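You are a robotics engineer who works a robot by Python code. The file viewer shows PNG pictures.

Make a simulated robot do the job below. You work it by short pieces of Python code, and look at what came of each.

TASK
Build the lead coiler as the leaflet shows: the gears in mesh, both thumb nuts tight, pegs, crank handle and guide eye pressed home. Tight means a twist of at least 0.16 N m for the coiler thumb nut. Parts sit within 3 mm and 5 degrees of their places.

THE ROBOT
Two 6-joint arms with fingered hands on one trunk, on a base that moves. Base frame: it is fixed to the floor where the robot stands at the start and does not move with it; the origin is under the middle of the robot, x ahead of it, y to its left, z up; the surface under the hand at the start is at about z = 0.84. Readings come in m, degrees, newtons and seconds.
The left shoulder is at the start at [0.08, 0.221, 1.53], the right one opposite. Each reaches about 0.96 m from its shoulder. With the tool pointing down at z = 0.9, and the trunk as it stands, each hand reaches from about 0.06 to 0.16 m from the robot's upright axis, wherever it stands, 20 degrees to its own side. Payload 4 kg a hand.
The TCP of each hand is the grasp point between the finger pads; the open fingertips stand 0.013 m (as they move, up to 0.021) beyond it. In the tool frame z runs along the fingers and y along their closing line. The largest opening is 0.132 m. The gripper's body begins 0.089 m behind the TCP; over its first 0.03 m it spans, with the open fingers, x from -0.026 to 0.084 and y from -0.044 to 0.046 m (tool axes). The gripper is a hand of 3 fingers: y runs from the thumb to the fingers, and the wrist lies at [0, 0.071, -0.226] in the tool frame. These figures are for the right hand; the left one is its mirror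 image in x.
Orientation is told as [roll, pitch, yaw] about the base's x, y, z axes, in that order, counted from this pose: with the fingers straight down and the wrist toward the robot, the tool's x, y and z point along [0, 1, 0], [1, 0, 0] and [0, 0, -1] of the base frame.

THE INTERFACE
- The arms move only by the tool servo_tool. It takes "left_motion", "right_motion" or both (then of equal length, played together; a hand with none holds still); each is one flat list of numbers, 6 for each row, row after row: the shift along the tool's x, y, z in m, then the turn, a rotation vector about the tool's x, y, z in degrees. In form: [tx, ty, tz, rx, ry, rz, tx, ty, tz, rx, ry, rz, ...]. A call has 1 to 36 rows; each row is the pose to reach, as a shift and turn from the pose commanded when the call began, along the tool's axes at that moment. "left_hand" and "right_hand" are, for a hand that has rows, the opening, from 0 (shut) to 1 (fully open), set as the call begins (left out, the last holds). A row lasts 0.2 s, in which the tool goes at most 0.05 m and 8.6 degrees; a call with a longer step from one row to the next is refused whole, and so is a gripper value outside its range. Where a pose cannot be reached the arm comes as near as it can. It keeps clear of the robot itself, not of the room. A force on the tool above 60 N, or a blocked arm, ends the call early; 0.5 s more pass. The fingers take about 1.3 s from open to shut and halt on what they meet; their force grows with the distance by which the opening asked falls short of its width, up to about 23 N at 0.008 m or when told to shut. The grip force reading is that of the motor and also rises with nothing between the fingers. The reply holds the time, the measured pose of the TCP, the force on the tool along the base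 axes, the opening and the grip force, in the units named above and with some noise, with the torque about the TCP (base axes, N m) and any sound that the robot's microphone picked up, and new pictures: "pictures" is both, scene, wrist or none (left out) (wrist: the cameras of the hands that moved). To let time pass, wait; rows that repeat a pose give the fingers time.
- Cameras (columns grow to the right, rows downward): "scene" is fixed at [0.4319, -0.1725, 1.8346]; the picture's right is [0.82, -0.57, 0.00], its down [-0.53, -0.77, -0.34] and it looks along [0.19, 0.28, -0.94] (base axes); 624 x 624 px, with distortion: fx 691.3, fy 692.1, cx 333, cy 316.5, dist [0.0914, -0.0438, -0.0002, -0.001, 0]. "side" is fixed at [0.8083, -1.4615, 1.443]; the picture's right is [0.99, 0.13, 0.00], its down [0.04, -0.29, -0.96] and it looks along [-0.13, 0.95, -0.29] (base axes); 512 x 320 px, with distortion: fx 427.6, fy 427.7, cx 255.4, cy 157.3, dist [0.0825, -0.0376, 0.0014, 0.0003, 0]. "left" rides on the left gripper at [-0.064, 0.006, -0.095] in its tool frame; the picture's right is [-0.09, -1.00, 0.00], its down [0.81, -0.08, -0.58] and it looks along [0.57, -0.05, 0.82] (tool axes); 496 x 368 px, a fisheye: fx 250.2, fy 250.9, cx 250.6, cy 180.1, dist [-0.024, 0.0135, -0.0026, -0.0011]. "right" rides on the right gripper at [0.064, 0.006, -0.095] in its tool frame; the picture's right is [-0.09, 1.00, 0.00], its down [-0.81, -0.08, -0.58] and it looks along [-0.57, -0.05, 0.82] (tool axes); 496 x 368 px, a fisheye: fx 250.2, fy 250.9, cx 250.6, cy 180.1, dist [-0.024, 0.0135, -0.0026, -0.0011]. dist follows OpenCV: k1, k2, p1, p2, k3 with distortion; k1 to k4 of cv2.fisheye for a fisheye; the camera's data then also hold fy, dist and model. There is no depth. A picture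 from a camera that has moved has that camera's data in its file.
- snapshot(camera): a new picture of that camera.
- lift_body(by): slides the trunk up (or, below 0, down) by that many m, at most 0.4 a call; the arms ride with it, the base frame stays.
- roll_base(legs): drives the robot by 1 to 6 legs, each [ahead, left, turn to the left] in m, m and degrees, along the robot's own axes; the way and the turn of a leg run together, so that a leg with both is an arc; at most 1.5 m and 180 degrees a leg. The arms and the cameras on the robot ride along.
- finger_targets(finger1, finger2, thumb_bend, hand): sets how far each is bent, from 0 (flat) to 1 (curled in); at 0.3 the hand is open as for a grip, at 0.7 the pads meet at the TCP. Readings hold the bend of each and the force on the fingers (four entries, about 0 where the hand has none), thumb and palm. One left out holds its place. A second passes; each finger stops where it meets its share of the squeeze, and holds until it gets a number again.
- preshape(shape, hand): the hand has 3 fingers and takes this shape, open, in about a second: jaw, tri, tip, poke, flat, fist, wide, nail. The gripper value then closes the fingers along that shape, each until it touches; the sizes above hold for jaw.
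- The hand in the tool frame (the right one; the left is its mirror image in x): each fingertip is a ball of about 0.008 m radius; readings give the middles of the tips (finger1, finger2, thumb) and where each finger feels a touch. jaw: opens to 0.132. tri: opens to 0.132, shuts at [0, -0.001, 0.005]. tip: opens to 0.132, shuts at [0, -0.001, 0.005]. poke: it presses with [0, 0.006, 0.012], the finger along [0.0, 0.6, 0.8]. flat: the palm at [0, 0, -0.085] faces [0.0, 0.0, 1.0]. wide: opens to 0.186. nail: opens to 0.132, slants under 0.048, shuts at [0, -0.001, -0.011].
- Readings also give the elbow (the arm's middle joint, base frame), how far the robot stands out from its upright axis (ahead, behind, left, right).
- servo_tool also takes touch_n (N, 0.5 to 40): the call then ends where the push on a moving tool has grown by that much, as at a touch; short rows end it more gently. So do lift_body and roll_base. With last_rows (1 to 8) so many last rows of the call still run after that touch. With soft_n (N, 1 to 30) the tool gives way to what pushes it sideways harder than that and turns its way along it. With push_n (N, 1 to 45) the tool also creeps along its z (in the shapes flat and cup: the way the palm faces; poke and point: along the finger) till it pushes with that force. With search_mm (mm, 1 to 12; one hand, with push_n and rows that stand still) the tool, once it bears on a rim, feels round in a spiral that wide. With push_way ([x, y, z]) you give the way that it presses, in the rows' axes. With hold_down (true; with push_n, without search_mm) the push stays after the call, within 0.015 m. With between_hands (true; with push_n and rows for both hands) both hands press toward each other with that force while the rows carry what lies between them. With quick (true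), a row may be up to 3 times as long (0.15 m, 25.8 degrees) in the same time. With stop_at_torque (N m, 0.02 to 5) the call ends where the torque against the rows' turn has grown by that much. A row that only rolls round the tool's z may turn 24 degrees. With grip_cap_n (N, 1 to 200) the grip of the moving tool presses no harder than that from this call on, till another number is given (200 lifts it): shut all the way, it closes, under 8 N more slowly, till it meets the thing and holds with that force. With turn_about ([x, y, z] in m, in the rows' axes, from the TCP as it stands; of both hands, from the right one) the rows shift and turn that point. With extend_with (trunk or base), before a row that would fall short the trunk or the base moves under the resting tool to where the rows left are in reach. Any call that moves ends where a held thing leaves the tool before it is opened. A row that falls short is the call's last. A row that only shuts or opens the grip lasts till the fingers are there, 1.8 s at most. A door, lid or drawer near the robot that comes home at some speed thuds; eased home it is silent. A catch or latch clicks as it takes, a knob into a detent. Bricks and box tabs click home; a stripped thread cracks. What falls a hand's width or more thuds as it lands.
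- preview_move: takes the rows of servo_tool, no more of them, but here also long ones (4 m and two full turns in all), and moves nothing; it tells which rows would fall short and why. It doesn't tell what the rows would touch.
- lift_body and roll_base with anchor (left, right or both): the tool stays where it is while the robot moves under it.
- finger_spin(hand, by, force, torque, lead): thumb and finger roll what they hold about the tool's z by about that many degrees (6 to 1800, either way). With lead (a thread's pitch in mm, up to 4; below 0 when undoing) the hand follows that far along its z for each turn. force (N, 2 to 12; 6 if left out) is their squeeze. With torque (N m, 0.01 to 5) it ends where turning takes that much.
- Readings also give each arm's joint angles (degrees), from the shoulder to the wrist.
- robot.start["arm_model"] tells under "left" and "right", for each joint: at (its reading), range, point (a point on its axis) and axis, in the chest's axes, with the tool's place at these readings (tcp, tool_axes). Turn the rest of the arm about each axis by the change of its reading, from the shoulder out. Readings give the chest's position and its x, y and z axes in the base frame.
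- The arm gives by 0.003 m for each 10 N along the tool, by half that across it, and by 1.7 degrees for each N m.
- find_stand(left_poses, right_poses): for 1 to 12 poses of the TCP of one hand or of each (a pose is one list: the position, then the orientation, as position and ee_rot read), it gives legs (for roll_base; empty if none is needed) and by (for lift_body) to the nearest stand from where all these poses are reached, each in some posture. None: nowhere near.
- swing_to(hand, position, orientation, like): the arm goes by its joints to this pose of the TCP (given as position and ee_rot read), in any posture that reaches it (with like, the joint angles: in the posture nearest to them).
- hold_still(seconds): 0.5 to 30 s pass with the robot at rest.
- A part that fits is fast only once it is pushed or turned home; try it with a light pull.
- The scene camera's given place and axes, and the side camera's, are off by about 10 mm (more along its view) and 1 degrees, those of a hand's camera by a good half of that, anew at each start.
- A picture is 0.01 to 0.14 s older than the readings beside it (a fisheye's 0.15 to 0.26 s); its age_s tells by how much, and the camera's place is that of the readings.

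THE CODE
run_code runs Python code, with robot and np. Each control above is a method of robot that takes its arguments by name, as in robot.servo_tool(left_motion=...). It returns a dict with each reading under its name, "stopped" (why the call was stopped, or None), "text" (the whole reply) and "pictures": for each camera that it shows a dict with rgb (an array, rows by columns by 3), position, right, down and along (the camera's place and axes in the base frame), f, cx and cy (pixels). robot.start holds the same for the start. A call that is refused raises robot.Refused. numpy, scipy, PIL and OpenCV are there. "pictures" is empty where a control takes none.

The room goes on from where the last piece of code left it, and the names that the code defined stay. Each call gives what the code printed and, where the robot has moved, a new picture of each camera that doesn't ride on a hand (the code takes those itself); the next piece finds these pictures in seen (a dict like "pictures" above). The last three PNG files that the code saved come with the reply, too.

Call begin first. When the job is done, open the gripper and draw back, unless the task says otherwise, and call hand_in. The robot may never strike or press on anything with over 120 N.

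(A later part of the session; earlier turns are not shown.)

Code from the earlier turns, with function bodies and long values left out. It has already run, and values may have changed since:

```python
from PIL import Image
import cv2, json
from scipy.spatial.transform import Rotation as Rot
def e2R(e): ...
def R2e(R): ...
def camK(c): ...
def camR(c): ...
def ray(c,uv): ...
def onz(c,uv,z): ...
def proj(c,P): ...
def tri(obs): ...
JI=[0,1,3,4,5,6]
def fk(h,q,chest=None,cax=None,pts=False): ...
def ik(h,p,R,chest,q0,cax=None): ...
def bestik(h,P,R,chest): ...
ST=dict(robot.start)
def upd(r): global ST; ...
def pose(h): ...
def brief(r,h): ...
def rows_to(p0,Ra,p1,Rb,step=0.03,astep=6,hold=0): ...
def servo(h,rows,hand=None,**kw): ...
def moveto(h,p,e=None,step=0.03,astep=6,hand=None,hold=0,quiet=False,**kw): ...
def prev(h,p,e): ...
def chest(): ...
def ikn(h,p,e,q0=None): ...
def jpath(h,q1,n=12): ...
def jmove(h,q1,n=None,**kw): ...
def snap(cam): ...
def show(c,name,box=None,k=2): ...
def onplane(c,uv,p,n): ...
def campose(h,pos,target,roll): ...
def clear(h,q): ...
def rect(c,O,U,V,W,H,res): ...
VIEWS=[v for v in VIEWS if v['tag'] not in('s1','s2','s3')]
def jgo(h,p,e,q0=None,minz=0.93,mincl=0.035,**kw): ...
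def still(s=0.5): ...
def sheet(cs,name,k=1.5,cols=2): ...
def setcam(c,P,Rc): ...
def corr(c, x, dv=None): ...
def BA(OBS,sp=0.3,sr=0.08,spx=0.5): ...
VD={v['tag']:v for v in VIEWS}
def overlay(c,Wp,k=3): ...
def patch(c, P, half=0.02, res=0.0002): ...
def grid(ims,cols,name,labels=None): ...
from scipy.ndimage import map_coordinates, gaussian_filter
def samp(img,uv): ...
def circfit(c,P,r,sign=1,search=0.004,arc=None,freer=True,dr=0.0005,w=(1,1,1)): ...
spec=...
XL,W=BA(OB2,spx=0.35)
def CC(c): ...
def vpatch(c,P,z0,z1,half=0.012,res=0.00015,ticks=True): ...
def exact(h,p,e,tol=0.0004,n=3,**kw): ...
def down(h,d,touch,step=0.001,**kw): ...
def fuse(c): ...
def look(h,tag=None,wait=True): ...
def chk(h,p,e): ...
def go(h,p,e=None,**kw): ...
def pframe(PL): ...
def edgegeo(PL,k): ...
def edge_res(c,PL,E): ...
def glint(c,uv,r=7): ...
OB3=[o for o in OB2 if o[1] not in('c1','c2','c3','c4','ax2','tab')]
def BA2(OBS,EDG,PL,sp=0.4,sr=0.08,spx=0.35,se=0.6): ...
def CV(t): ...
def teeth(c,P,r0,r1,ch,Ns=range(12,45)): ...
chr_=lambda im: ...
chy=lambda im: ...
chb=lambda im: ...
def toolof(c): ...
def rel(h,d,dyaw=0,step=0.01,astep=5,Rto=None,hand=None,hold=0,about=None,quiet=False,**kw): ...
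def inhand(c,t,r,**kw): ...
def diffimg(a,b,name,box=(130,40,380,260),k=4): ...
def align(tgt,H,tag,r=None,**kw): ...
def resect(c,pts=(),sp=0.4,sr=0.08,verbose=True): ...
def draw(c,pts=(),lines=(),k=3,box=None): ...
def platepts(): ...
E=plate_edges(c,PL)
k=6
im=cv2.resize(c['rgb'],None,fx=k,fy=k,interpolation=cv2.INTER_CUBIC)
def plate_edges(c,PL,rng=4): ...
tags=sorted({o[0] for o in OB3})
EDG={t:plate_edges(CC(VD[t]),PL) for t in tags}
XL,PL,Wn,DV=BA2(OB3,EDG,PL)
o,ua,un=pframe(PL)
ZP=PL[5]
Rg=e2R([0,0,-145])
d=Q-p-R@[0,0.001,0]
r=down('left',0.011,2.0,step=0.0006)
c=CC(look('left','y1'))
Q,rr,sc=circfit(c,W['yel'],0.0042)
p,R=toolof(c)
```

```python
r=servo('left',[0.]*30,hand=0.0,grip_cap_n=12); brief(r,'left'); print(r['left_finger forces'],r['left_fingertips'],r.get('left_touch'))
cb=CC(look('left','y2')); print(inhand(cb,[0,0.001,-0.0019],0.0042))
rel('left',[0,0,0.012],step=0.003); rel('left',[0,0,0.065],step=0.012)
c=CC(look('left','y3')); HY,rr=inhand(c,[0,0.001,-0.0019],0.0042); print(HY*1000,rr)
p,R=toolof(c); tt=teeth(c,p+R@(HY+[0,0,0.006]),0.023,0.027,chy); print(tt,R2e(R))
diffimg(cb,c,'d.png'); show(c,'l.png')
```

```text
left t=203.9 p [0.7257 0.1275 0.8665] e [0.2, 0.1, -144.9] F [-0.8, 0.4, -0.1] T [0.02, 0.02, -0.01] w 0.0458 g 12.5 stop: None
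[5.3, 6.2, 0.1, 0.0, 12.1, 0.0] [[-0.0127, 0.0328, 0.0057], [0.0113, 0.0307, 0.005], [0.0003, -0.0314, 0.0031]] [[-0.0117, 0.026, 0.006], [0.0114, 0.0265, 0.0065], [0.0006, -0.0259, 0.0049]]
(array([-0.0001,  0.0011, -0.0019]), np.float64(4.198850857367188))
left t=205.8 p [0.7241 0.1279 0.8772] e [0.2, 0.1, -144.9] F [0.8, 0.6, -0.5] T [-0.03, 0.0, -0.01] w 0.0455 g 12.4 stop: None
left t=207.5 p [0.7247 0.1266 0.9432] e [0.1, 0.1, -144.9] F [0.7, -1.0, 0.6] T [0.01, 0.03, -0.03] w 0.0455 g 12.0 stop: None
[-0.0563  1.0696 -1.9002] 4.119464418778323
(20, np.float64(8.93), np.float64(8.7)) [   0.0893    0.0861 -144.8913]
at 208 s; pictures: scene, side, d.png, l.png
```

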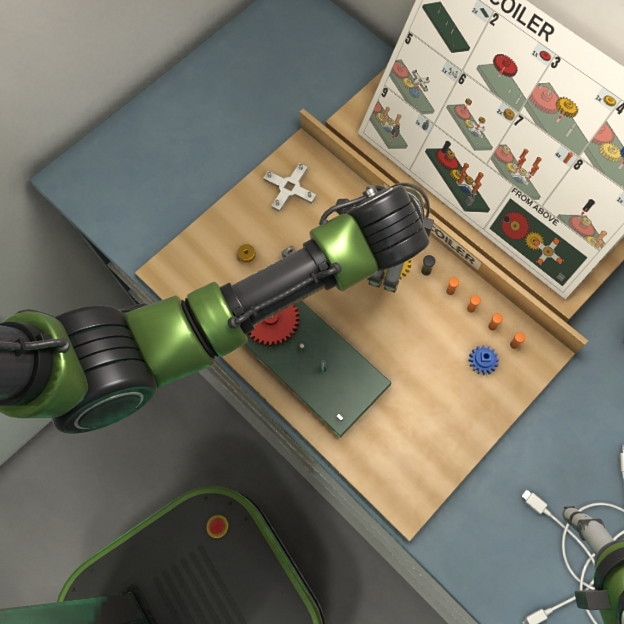

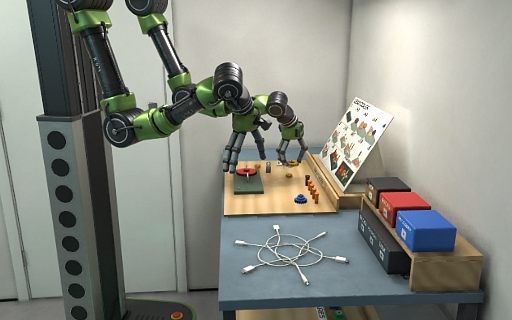

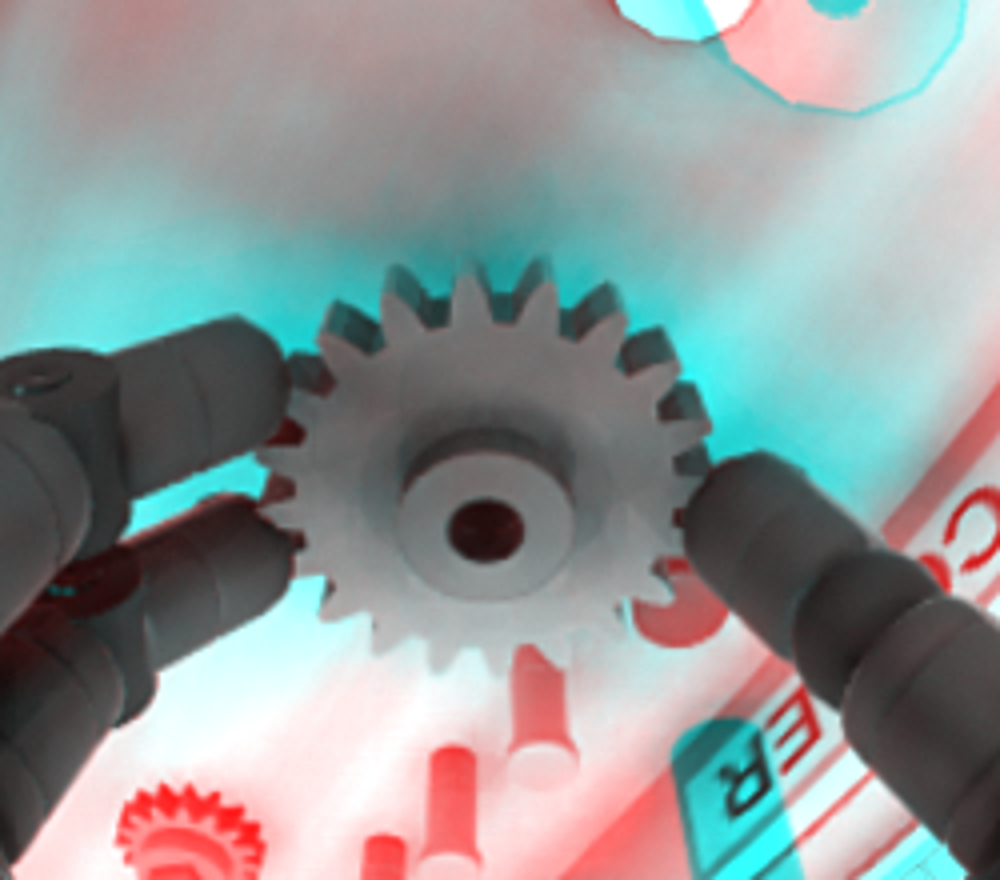

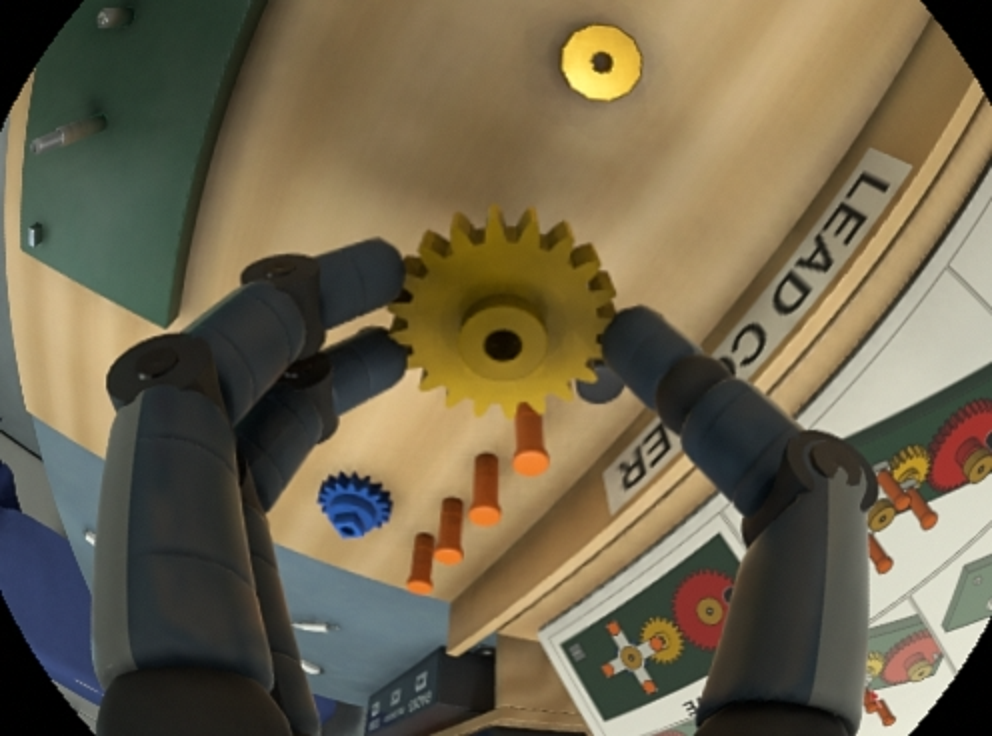

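```python
Rp=e2R([0,0,-150.05])
go('left',np.r_[W['ax2'][:2]-(Rp@HY)[:2],0.943],Rp,step=0.02,astep=4)
rel('left',[0,0,0.903-pose('left')[0][2]],step=0.005,Rto=Rp)
def glints(c,names,mn=215):
    o=[]
    for n in names:
        uv0=proj(c,W[n])
        if not(9<uv0[0]<486 and 9<uv0[1]<358): continue
        uv,mx=glint(c,uv0,r=8)
        if mx>mn and np.linalg.norm(uv-uv0)<4: o.append((W[n],uv)); print('glint',n,(uv-uv0).round(2))
    return o
def align(tgt,H,tag,r=None,gl=('ax1','ax2','ax3'),**kw):
    c=CC(look('left',tag)); c=resect(c,glints(c,gl)); p,R=toolof(c)
    if r: 
        H2,rr=inhand(c,H,r,**kw); print('in hand',H2*1000,rr)
    err=np.array(tgt)-(p+R@H); print('tcp',p,R2e(R),'err mm',err*1000); return c,err
c,err=align(W['ax2'],HY,'y4',0.0042,gl=['ax1']); show(c,'l.png')
p,R=toolof(c); print(teeth(c,p+R@(HY+[0,0,0.006]),0.023,0.027,chy),teeth(c,np.r_[W['ax1'][:2],ZP+0.010],0.038,0.042,chr_))
```

```text
left t=210.5 p [0.5525 0.1138 0.9445] e [0.0, -0.2, -150.2] F [0.7, -0.1, 0.4] T [-0.02, -0.02, 0.0] w 0.0455 g 11.8 stop: None
left t=212.8 p [0.5521 0.1135 0.9027] e [-0.1, -0.3, -150.2] F [-0.2, -0.4, -0.6] T [0.0, 0.03, 0.02] w 0.0451 g 12.0 stop: None
glint ax1 [0.04 0.83]
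resect [24  0 53  0] [-0.16  0.16  0.17  0.07 -0.06  0.01] edge res [-0.02, -0.03]
in hand [-0.1886  0.9097 -1.9005] 4.110531232763878
tcp [0.5521 0.114  0.9024] [  -0.0817   -0.1852 -150.1824] err mm [  0.0266  -2.0407 -21.8621]
(20, np.float64(3.8), np.float64(10.8)) (32, np.float64(10.61), np.float64(13.2))
at 213 s; pictures: scene, side, l.png
```

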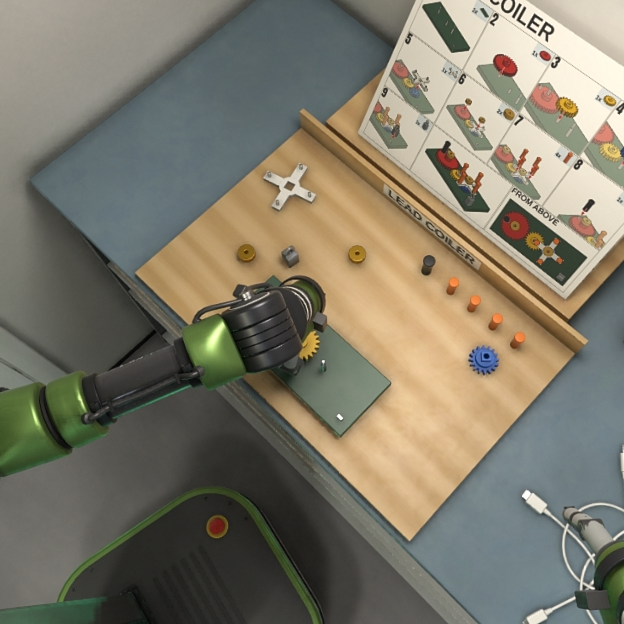

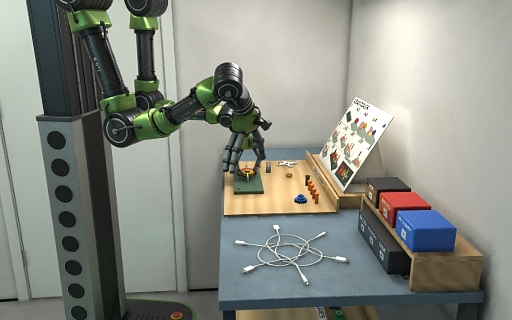

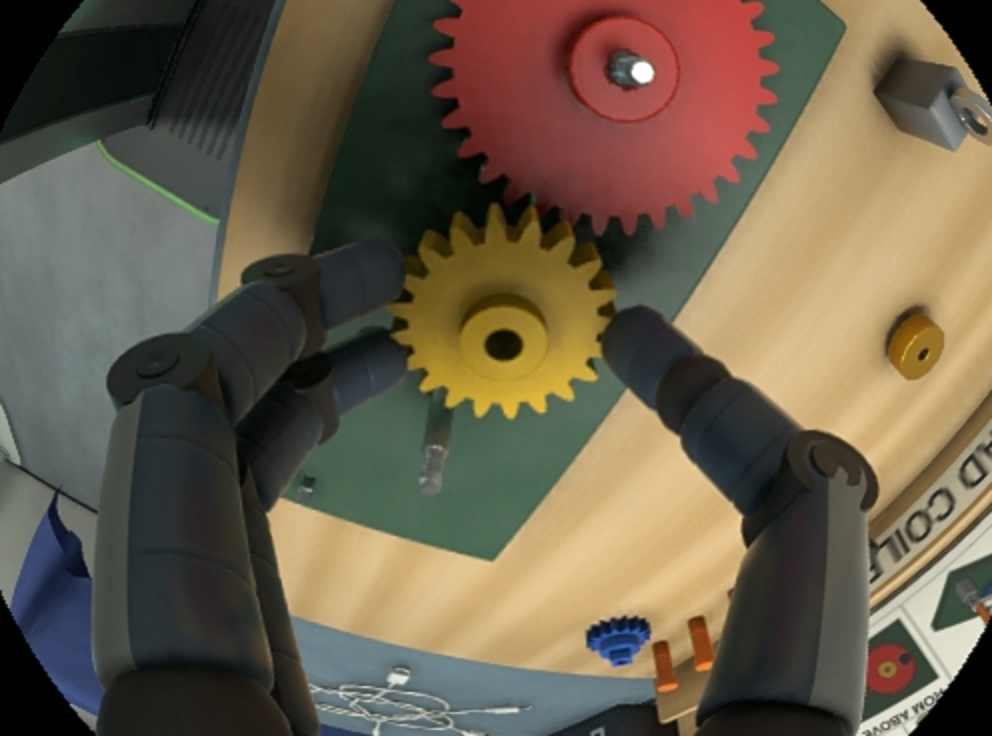

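```python
HY=np.array([-0.00015,0.00092,-0.0019])
for i in range(3):
    p,R=toolof(c); err=W['ax2']-(p+R@HY)
    if np.hypot(*err[:2])<0.00025: break
    rel('left',[err[0],err[1],0.8995-p[2]],hold=1)
    c,err=align(W['ax2'],HY,'y5',0.0042,gl=['ax1'])
r=down('left',0.021,3.0,step=0.0006); r=still(0.6); brief(r,'left')
c=CC(look('left','y6')); show(c,'l.png')
```

```text
left t=214.2 p [0.5523 0.111  0.899 ] e [-0.1, -0.3, -150.2] F [0.1, -0.5, 0.1] T [-0.02, 0.0, -0.03] w 0.0451 g 11.5 stop: None
glint ax1 [0.54 0.17]
resect [24  0 52  0] [-0.13 -0.11  0.08  0.07 -0.04 -0.03] edge res [-0.01, -0.02]
in hand [-0.1893  0.8908 -1.9   ] 4.109971092635355
tcp [0.552  0.1114 0.8994] [  -0.1016   -0.1482 -150.1753] err mm [  0.0244   0.4626 -18.8996]
left t=215.1 p [0.5524 0.1109 0.899 ] e [-0.1, -0.3, -150.2] F [0.1, -0.2, -0.8] T [0.0, -0.02, -0.02] w 0.0451 g 11.9 stop: None
glint ax1 [0.57 0.26]
resect [24  0 52  0] [-0.16 -0.1   0.08  0.06 -0.04 -0.02] edge res [-0.03, -0.02]
in hand [-0.1861  0.8856 -1.9   ] 4.105431517916012
tcp [0.552  0.1114 0.8994] [  -0.1013   -0.1514 -150.1726] err mm [  0.0533   0.4471 -18.8968]
left t=216.3 p [0.5523 0.1122 0.8998] e [0.0, -0.3, -150.2] F [0.7, 0.5, 0.2] T [-0.01, 0.01, 0.04] w 0.0451 g 11.6 stop: None
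glint ax1 [0.1  0.54]
resect [23  0 53  0] [-0.12  0.05  0.17  0.08 -0.05 -0.03] edge res [-0.02, -0.04]
in hand [-0.197   0.8842 -1.9   ] 4.109486340169053
tcp [0.5527 0.1126 0.8998] [  -0.102    -0.1656 -150.1717] err mm [ -0.6641  -0.7847 -19.2848]
left t=219.6 p [0.5507 0.1113 0.8943] e [-0.1, -0.3, -150.2] F [-3.3, -0.8, 1.5] T [-0.01, -0.03, -0.01] w 0.0401 g 12.2 stop: stopped in row 12 (left hand): the force on the tool changed by as much as was asked; the commanded pose now lies on the row's line, as far along as the tool got
left t=220.2 p [0.5507 0.1113 0.8943] e [-0.1, -0.3, -150.2] F [-2.9, -2.3, 1.6] T [-0.01, 0.01, 0.02] w 0.0402 g 11.6 stop: None
at 221 s; pictures: scene, side, l.png
```

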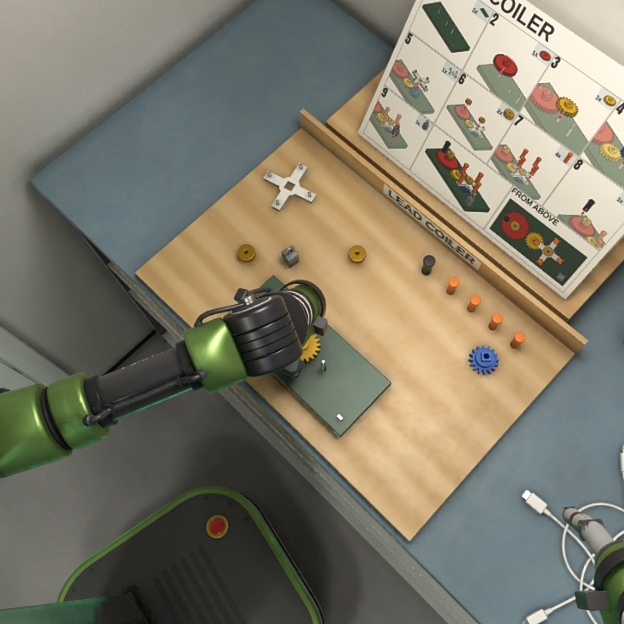

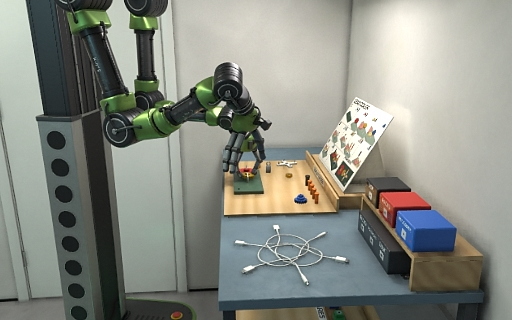

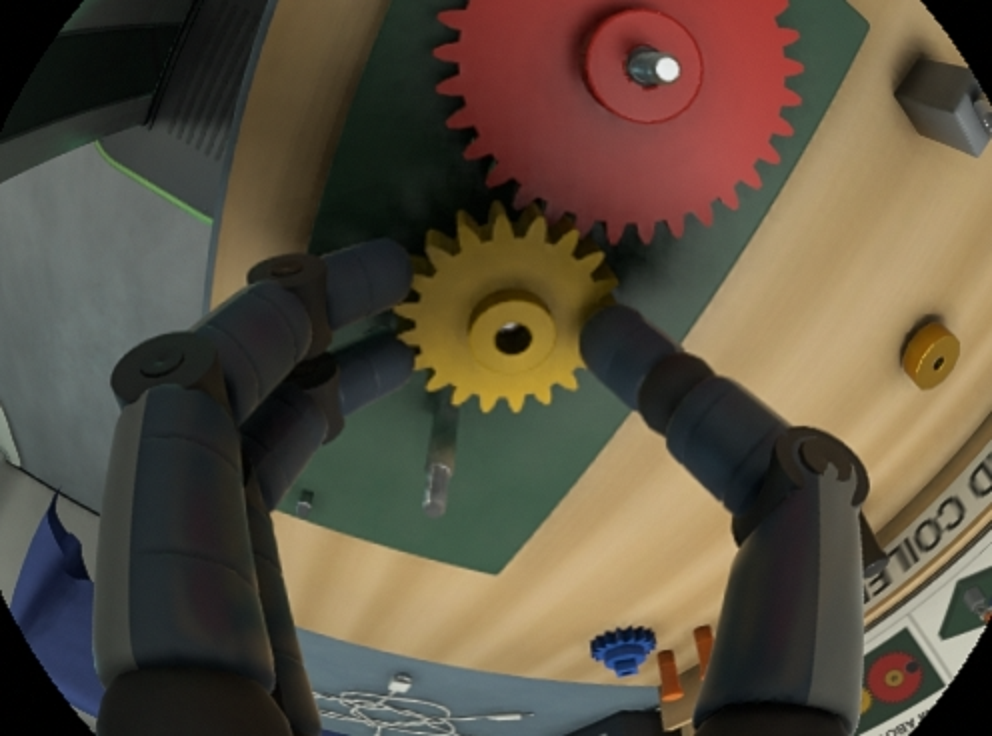

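```python
c=resect(c,glints(c,['ax1'])); p,R=toolof(c); print(p,R2e(R)); print(ST['left_finger forces'],ST['left_fingertips'],ST.get('left_touch'))
th=np.linspace(0,2*np.pi,24)
im=draw(c,[W['ax2']+[0.003*np.cos(t),0.003*np.sin(t),0] for t in th],k=8,box=(180,85,330,220)); show(im,'a.png',k=1)
show(seen['side'],'b.png',(225,150,285,200),k=16)
```

```text
glint ax1 [-0.05  0.77]
resect [24  0 52  0] [-0.09  0.15 -0.01  0.09 -0.06  0.03] edge res [-0.02, -0.03]
[0.5509 0.1119 0.8941] [  -0.1205   -0.172  -150.1828]
[5.7, 6.5, 0.0, 0.0, 9.3, 0.1] [[-0.0115, 0.0307, 0.0054], [0.012, 0.0288, 0.005], [-0.0002, -0.0253, 0.0034]] [[-0.0112, 0.0238, 0.0062], [0.0109, 0.0238, 0.0064], [-0.0001, -0.0264, 0.0129]]
at 221 s; pictures: a.png, b.png
```

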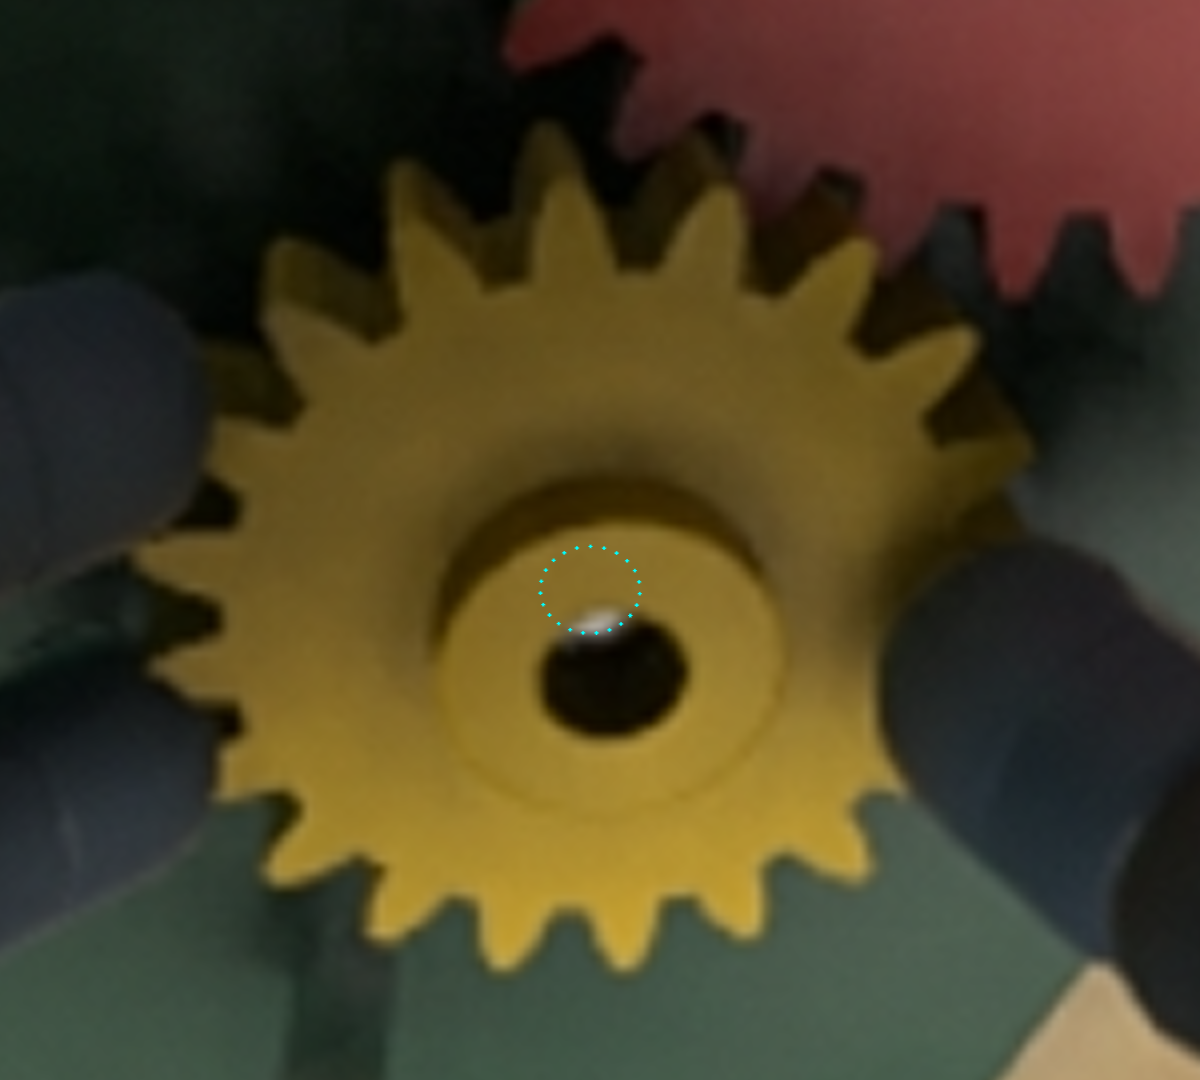

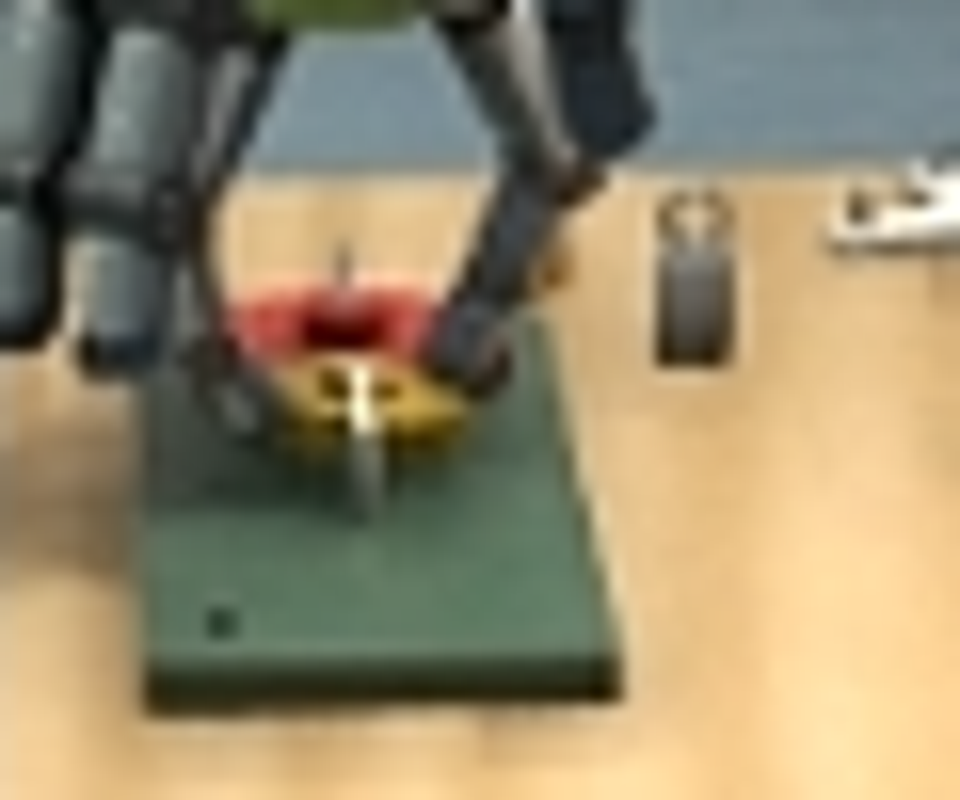

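```python
r=servo('left',[0.]*30,hand=0.0,grip_cap_n=3); brief(r,'left'); print(r['left_finger forces'])
c=CC(look('left','y7')); a=c['rgb'][85:220,180:330]
r=servo('left',[0.]*30,hand=0.45); brief(r,'left'); print([l for l in r['text'].split('\n') if 'sound' in l or 'heard' in l])
c=CC(look('left','y8')); b=c['rgb'][85:220,180:330]
sheet([a,b],'a.png',k=5); show(c,'l.png')
```

```text
left t=221.8 p [0.5505 0.1111 0.8946] e [-0.1, -0.3, -150.2] F [-4.2, -1.8, 2.0] T [0.01, 0.01, 0.01] w 0.0396 g 3.2 stop: None
[2.5, 3.2, 0.1, 0.0, 2.1, 0.0]
left t=224.7 p [0.5507 0.1115 0.894 ] e [-0.1, -0.3, -150.2] F [0.3, -0.3, 0.5] T [0.02, 0.01, 0.01] w 0.0591 g 0.1 stop: None
[]
at 225 s; pictures: scene, side, a.png, l.png
```

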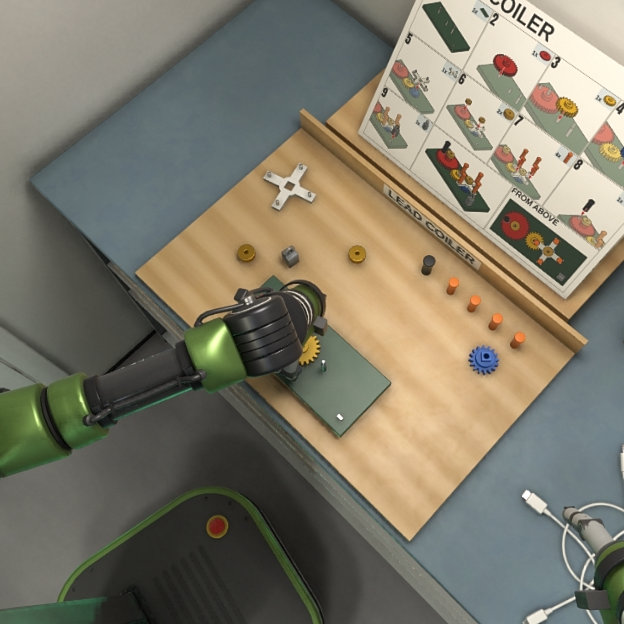

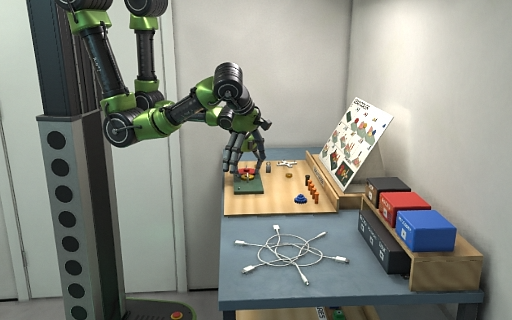

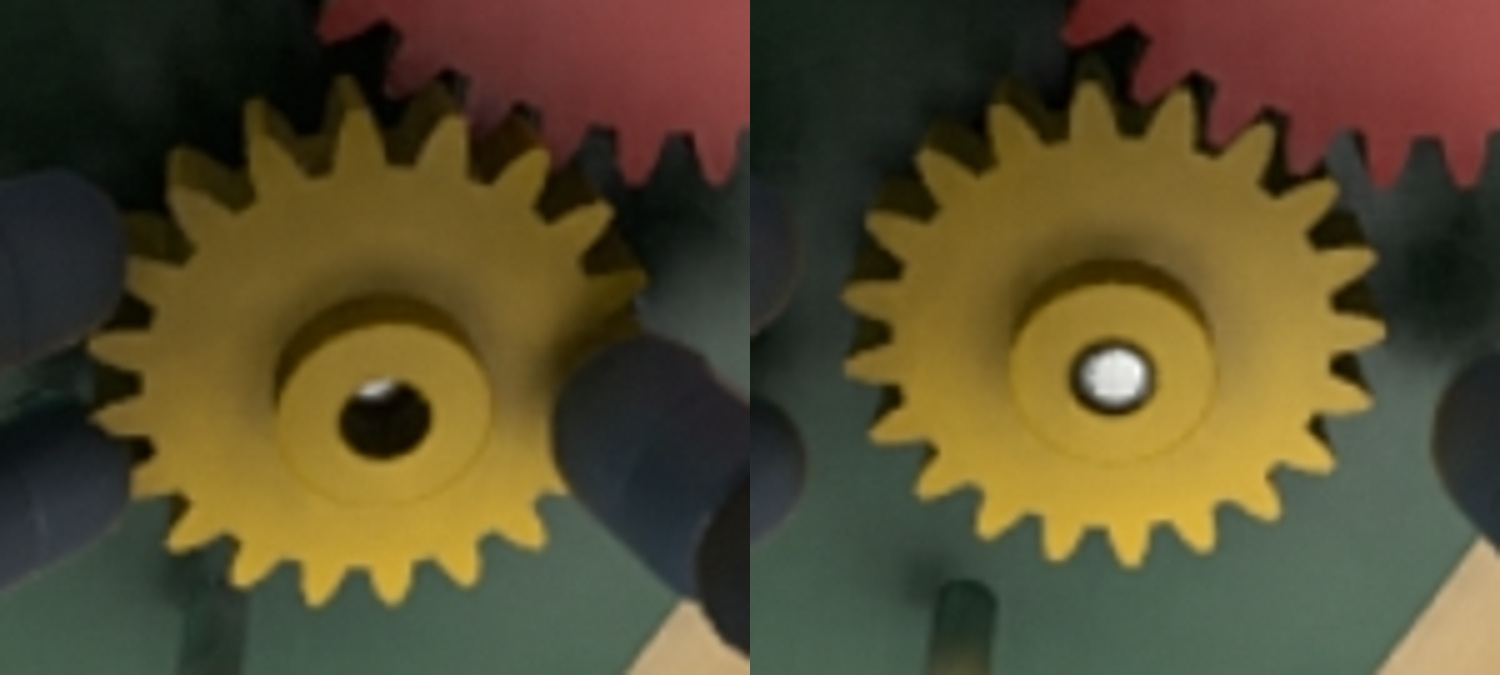

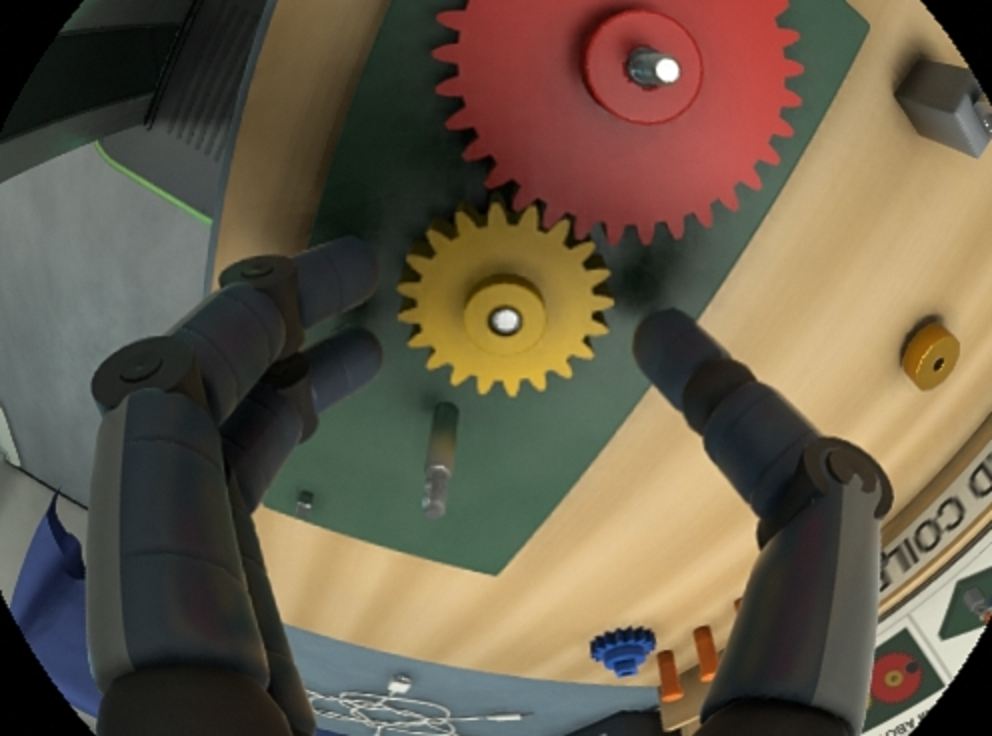

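```python
rel('left',[0,0,0.04],step=0.008)
def vis_pose():
    c=CC(look('left','tmp')); VIEWS.pop(); o=[]
    for n in('ax1','ax2'):
        uv0=proj(c,W[n]); uv,mx=glint(c,uv0,r=8)
        if mx>215: o.append((W[n],uv))
    c=resect(c,o,sp=1.0,verbose=False); return toolof(c)
p0,R_=vis_pose(); cum=np.zeros(3)
seq=[(0,0,-3),(0,0,3),(0,0,-3),(0.5,0,3),(0,0,-3),(0,0.5,0),(0,0.5,0),(0,0.5,0),(0,0,3),(0,0,-3),(-0.5,0,0),(-0.5,0,0),(-0.5,0,0),(0,0,3),(0,0,-3),(0,0,-0.6),(0,0,-0.6),(0,0,-0.6)]
for d in seq:
    rel('left',np.array(d)*1e-3,hold=1,quiet=True); cum+=d; p,R=vis_pose()
    print(d,'cum',cum,'dev',((p-p0)*1000-cum).round(2),'rot',np.degrees(Rot.from_matrix(R@R_.T).as_rotvec()).round(2))
```

```text
left t=227.0 p [0.5517 0.1129 0.9345] e [-0.1, -0.2, -150.2] F [0.1, 0.0, 0.3] T [0.01, -0.03, 0.04] w 0.0591 g 0.1 stop: None
(0, 0, -3) cum [ 0.  0. -3.] dev [-0.3  -0.13 -0.23] rot [-0.03 -0.03 -0.01]
(0, 0, 3) cum [0. 0. 0.] dev [-0.44 -0.28 -0.28] rot [-0.02 -0.04 -0.01]
(0, 0, -3) cum [ 0.  0. -3.] dev [-0.31  0.03  0.14] rot [ 0.   -0.04 -0.01]
(0.5, 0, 3) cum [0.5 0.  0. ] dev [ 0.2  -0.21 -0.28] rot [ 0.02  0.   -0.  ]
(0, 0, -3) cum [ 0.5  0.  -3. ] dev [-0.26 -0.71  0.05] rot [ 0.01 -0.    0.01]
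(0, 0.5, 0) cum [ 0.5  0.5 -3. ] dev [-0.2  -1.23  0.11] rot [ 0.01 -0.01  0.01]
(0, 0.5, 0) cum [ 0.5  1.  -3. ] dev [-0.38 -0.75 -0.16] rot [-0.01 -0.02  0.  ]
(0, 0.5, 0) cum [ 0.5  1.5 -3. ] dev [-0.19 -0.92  0.36] rot [-0.01 -0.02  0.  ]
(0, 0, 3) cum [0.5 1.5 0. ] dev [ 0.05 -0.52 -0.16] rot [-0.03 -0.01  0.  ]
(0, 0, -3) cum [ 0.5  1.5 -3. ] dev [-0.11 -0.53  0.07] rot [ 0.   -0.03 -0.  ]
(-0.5, 0, 0) cum [ 0.   1.5 -3. ] dev [ 0.4  -0.56  0.15] rot [ 0.01 -0.03 -0.01]
(-0.5, 0, 0) cum [-0.5  1.5 -3. ] dev [-0.22 -0.49  0.65] rot [ 0.   -0.02 -0.  ]
(-0.5, 0, 0) cum [-1.   1.5 -3. ] dev [ 0.2  -0.46  0.56] rot [-0.   -0.02 -0.  ]
(0, 0, 3) cum [-1.   1.5  0. ] dev [-0.26 -0.92 -0.05] rot [-0.03 -0.07 -0.02]
(0, 0, -3) cum [-1.   1.5 -3. ] dev [-0.09 -0.6   0.5 ] rot [ 0.01 -0.04  0.  ]
(0, 0, -0.6) cum [-1.   1.5 -3.6] dev [-0.17 -0.56  0.12] rot [-0.01 -0.   -0.01]
(0, 0, -0.6) cum [-1.   1.5 -4.2] dev [ 0.09 -0.17  0.22] rot [-0.01 -0.   -0.01]
(0, 0, -0.6) cum [-1.   1.5 -4.8] dev [-0.41 -0.72  0.22] rot [ 0.   -0.03 -0.  ]
at 247 s; pictures: scene, side
```

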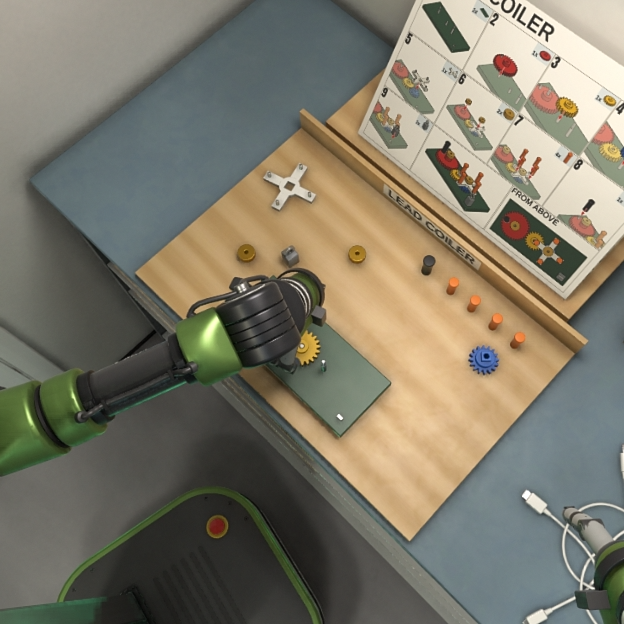

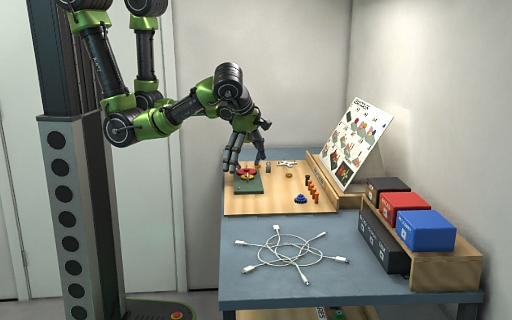

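```python
c=CC(look('left','y9')); c=resect(c,glints(c,['ax1','ax2']))
print(teeth(c,np.r_[W['ax2'][:2],ZP+0.010],0.023,0.027,chy),teeth(c,np.r_[W['ax1'][:2],ZP+0.010],0.038,0.042,chr_))
cst,cax=chest()
for dz in(0,-0.05,-0.1,-0.13):
    out=[]
    for P,yaw in [((0.7664,-0.0542,0.864),-100),((0.7664,-0.0542,0.95),-100),((0.56,0.067,0.95),-143),((0.56,0.067,0.88),-143),((0.821,-0.061,0.88),-168),((0.68,0.35,0.86),-140)]:
        q,e=ik('left',np.array(P),e2R([0,0,yaw]),cst+[0,0,dz],ST['left_joint angles'],cax); out.append((q[JI].round(0).tolist(),round(e,1)))
    print(dz,out)
```

```text
glint ax1 [0.46 0.48]
glint ax2 [-0.18  1.23]
resect [25  1 57  0] [-0.16  0.15 -0.56  0.03  0.01 -0.  ] edge res [0.01, 0.13, -0.02]
(20, np.float64(3.85), np.float64(15.8)) (32, np.float64(10.66), np.float64(13.7))
0 [([-24.0, 49.0, 12.0, -40.0, -72.0, -59.0], np.float64(42.0)), ([-25.0, 55.0, 12.0, -39.0, -81.0, -64.0], np.float64(4.5)), ([-20.0, -6.0, 105.0, -33.0, -78.0, -123.0], np.float64(0.0)), ([-20.0, -5.0, 93.0, -35.0, -68.0, -116.0], np.float64(0.0)), ([-20.0, 49.0, 12.0, -42.0, -31.0, -117.0], np.float64(22.3)), ([20.0, 17.0, 62.0, -19.0, -43.0, -151.0], np.float64(0.0))]
-0.05 [([-24.0, 52.0, 12.0, -39.0, -77.0, -62.0], np.float64(19.2)), ([-25.0, 46.0, 37.0, -39.0, -95.0, -75.0], np.float64(0.0)), ([-19.0, -4.0, 113.0, -33.0, -85.0, -127.0], np.float64(0.0)), ([-20.0, -6.0, 102.0, -34.0, -75.0, -121.0], np.float64(0.0)), ([-21.0, 49.0, 21.0, -33.0, -39.0, -127.0], np.float64(0.0)), ([20.0, 15.0, 74.0, -16.0, -52.0, -154.0], np.float64(0.0))]
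-0.1 [([-25.0, 53.0, 18.0, -39.0, -85.0, -67.0], np.float64(0.0)), ([-25.0, 44.0, 49.0, -39.0, -102.0, -81.0], np.float64(0.0)), ([-19.0, -2.0, 119.0, -32.0, -92.0, -132.0], np.float64(0.0)), ([-20.0, -5.0, 110.0, -33.0, -82.0, -125.0], np.float64(0.0)), ([-21.0, 41.0, 43.0, -26.0, -53.0, -137.0], np.float64(0.0)), ([20.0, 15.0, 83.0, -15.0, -60.0, -157.0], np.float64(0.0))]
-0.13 [([-25.0, 47.0, 35.0, -38.0, -93.0, -74.0], np.float64(0.0)), ([-25.0, 44.0, 54.0, -40.0, -106.0, -85.0], np.float64(0.0)), ([-19.0, -0.0, 122.0, -33.0, -96.0, -135.0], np.float64(0.0)), ([-19.0, -4.0, 114.0, -32.0, -86.0, -128.0], np.float64(0.0)), ([-21.0, 40.0, 51.0, -24.0, -58.0, -141.0], np.float64(0.0)), ([20.0, 15.0, 87.0, -14.0, -65.0, -159.0], np.float64(0.0))]
at 248 s; pictures: scene, side
```

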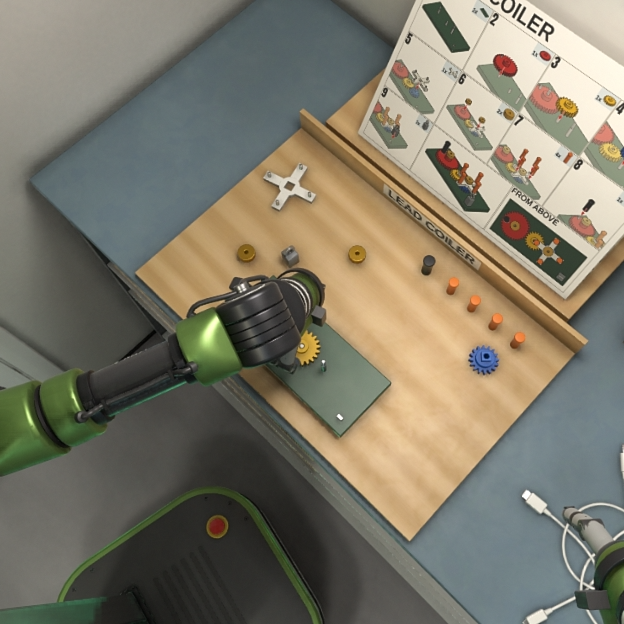

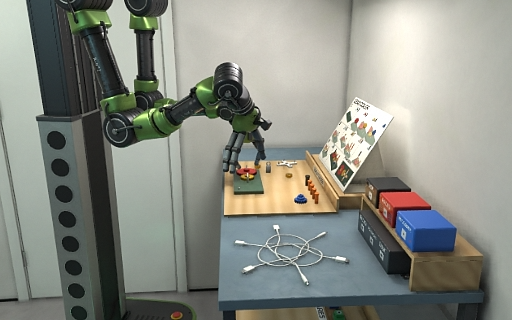

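```python
go('left',(0.62,0.06,0.97),[0,0,-135])
r=upd(robot.lift_body(by=-0.12,anchor='left')); brief(r,'left'); brief(r,'right'); print(r['chest position'])
Rg=e2R([0,0,-101])
go('left',np.r_[W['blue'][:2],0.96],Rg,hand=0.42)
go('left',np.r_[W['blue'][:2],0.905],Rg)
c=CC(look('left','b0')); Q,rr,sc=circfit(c,W['blue'],0.0042); p,R=toolof(c); print(Q,rr,p,R2e(R),(Q-p)*1000); show(c,'l.png')
```

```text
left t=249.3 p [0.621  0.0608 0.9689] e [0.1, 0.2, -134.8] F [0.2, 0.5, 0.8] T [0.0, 0.03, -0.02] w 0.0591 g 0.1 stop: None
left t=251.7 p [0.6202 0.0621 0.97  ] e [0.2, 0.2, -134.8] F [-0.1, -0.1, 0.7] T [0.01, 0.0, 0.02] w 0.0591 g 0.1 stop: None
right t=251.7 p [ 0.6208 -0.3323  0.9614] e [0.0, 0.0, -119.9] F [0.8, -0.5, -0.9] T [0.02, 0.04, -0.01] w 0.132 g 0.1 stop: None
[0.1029, -0.081, 1.4103]
left t=253.7 p [ 0.7659 -0.0559  0.9583] e [0.0, 0.0, -100.8] F [0.0, 0.6, -0.1] T [-0.03, -0.01, -0.01] w 0.0548 g 0.1 stop: None
left t=254.8 p [ 0.7677 -0.0538  0.9057] e [0.0, 0.0, -100.9] F [0.0, 0.0, 0.0] T [-0.02, 0.0, -0.01] w 0.0548 g 0.0 stop: None
[ 0.7664 -0.0542  0.8781] 4.2143572562679505 [ 0.7674 -0.0533  0.906 ] [   0.0583   -0.0197 -100.9372] [ -1.0281  -0.8072 -27.9433]
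at 255 s; pictures: scene, side, l.png
```

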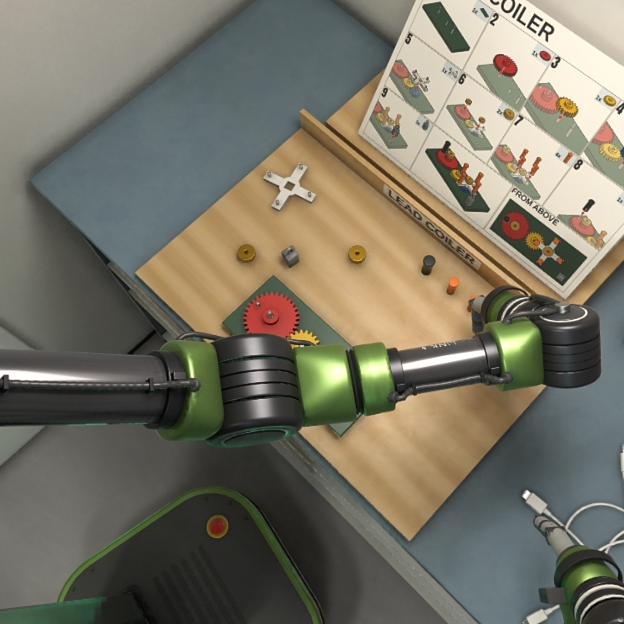

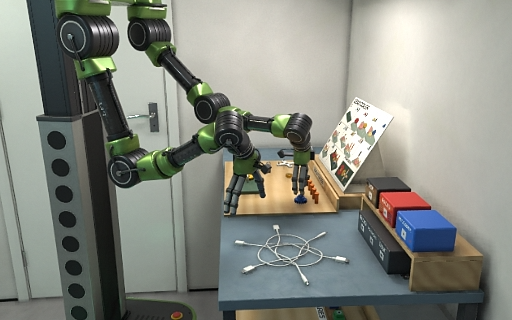

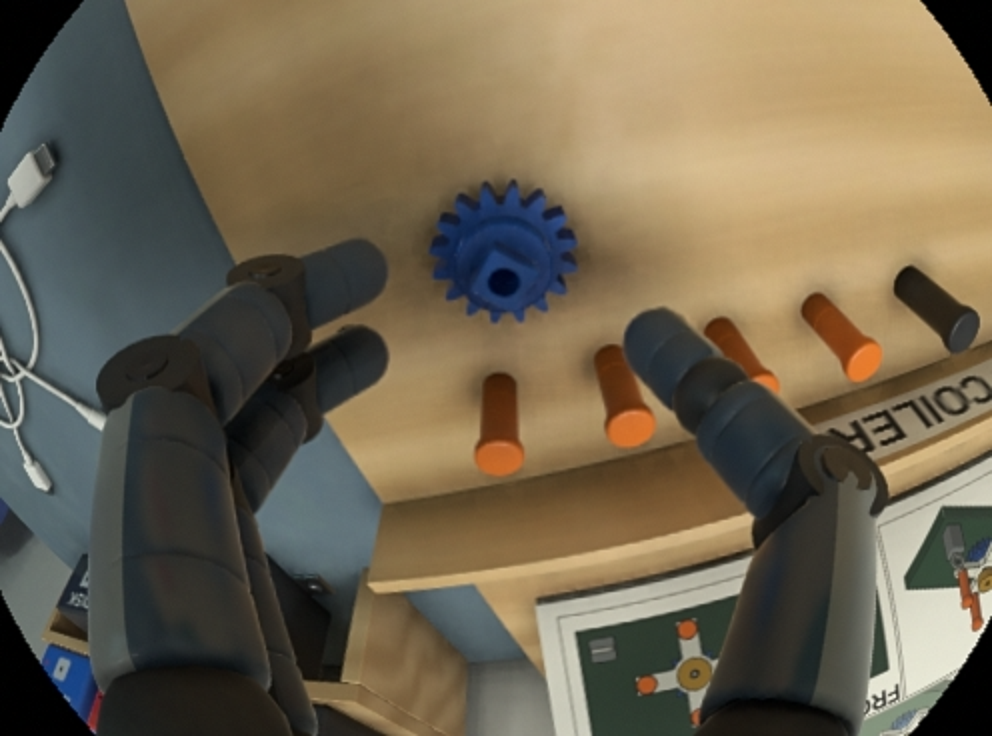

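```python
d=Q-p-R@[0,0.0012,0]; d[2]=0.871-p[2]
rel('left',d,Rto=Rg)
r=down('left',0.010,2.0,step=0.0006)
r=servo('left',[0.]*36,push_n=3); brief(r,'left'); print(r['left_finger forces'],r.get('left_touch'))
r=servo('left',[0.]*48,hand=0.0,grip_cap_n=9,push_n=3); brief(r,'left'); print(r['left_finger forces'],r['left_fingertips'],r.get('left_touch'))
cb=CC(look('left','b1')); Q,rr,sc=circfit(cb,W['blue'],0.0042); p,R=toolof(cb); HB=R.T@(Q-p); print(HB*1000,rr,p)
rel('left',[0,0,0.012],step=0.003); rel('left',[0,0,0.075],step=0.012)
c=CC(look('left','b2')); HB,rr=inhand(c,HB,0.0042); print(HB*1000,rr); print(ST['left_finger forces'],ST.get('left_touch'))
p,R=toolof(c); tt=teeth(c,p+R@(HB+[0,0,0.016]),0.018,0.022,chb); print(tt,R2e(R))
diffimg(cb,c,'d.png'); show(c,'l.png')
```

```text
left t=256.5 p [ 0.7668 -0.0526  0.8702] e [0.0, -0.1, -100.9] F [0.2, -1.0, 0.4] T [-0.01, -0.04, 0.01] w 0.0548 g 0.0 stop: None
left t=259.0 p [ 0.7669 -0.0524  0.8664] e [-0.1, -0.1, -101.4] F [-0.4, -0.5, 1.2] T [0.0, -0.02, 0.05] w 0.055 g 0.1 stop: stopped in row 10 (left hand): the force on the tool changed by as much as was asked; the commanded pose now lies on the row's line, as far along as the tool got
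left t=260.4 p [ 0.7667 -0.0528  0.8662] e [0.0, -0.1, -101.5] F [-0.8, -1.0, 2.9] T [-0.06, 0.0, -0.03] w 0.0552 g 0.2 stop: None
[0.7, 1.5, 0.1, 0.0, 0.5, 0.0] [[-0.0108, 0.036, 0.0152], [0.0114, 0.0358, 0.0147], [0.0005, -0.0401, 0.0135]]
left t=262.2 p [ 0.7666 -0.0527  0.866 ] e [0.0, 0.0, -101.4] F [0.1, 0.2, 1.6] T [-0.01, -0.01, 0.02] w 0.0378 g 8.6 stop: None
[4.1, 5.0, 0.0, 0.0, 8.5, 0.0] [[-0.0129, 0.0262, 0.0038], [0.0123, 0.0271, 0.0051], [0.0006, -0.0261, 0.0036]] [[-0.0092, 0.0204, 0.0072], [0.0093, 0.0221, 0.0054], [0.0011, -0.0211, 0.0047]]
[  1.8593   0.6884 -12.1905] 4.15644790737168 [ 0.7661 -0.0529  0.8659]
left t=264.2 p [ 0.7661 -0.0523  0.8775] e [-0.1, 0.0, -101.4] F [0.1, 0.3, -0.1] T [0.0, 0.01, -0.02] w 0.0377 g 8.8 stop: None
left t=266.2 p [ 0.7643 -0.0536  0.9526] e [0.0, 0.0, -101.5] F [-0.2, 0.1, -0.8] T [0.01, 0.0, 0.0] w 0.0377 g 9.0 stop: None
[  1.7164   0.4929 -12.1901] 4.117809850268914
[3.2, 4.5, 0.1, 0.0, 8.1, 0.0] [[-0.0094, 0.0201, 0.0053], [0.0089, 0.0222, 0.0048], [0.0008, -0.0208, 0.0051]]
(16, np.float64(4.06), np.float64(6.7)) [  -0.1097    0.0333 -101.4652]
at 267 s; pictures: scene, side, d.png, l.png
```

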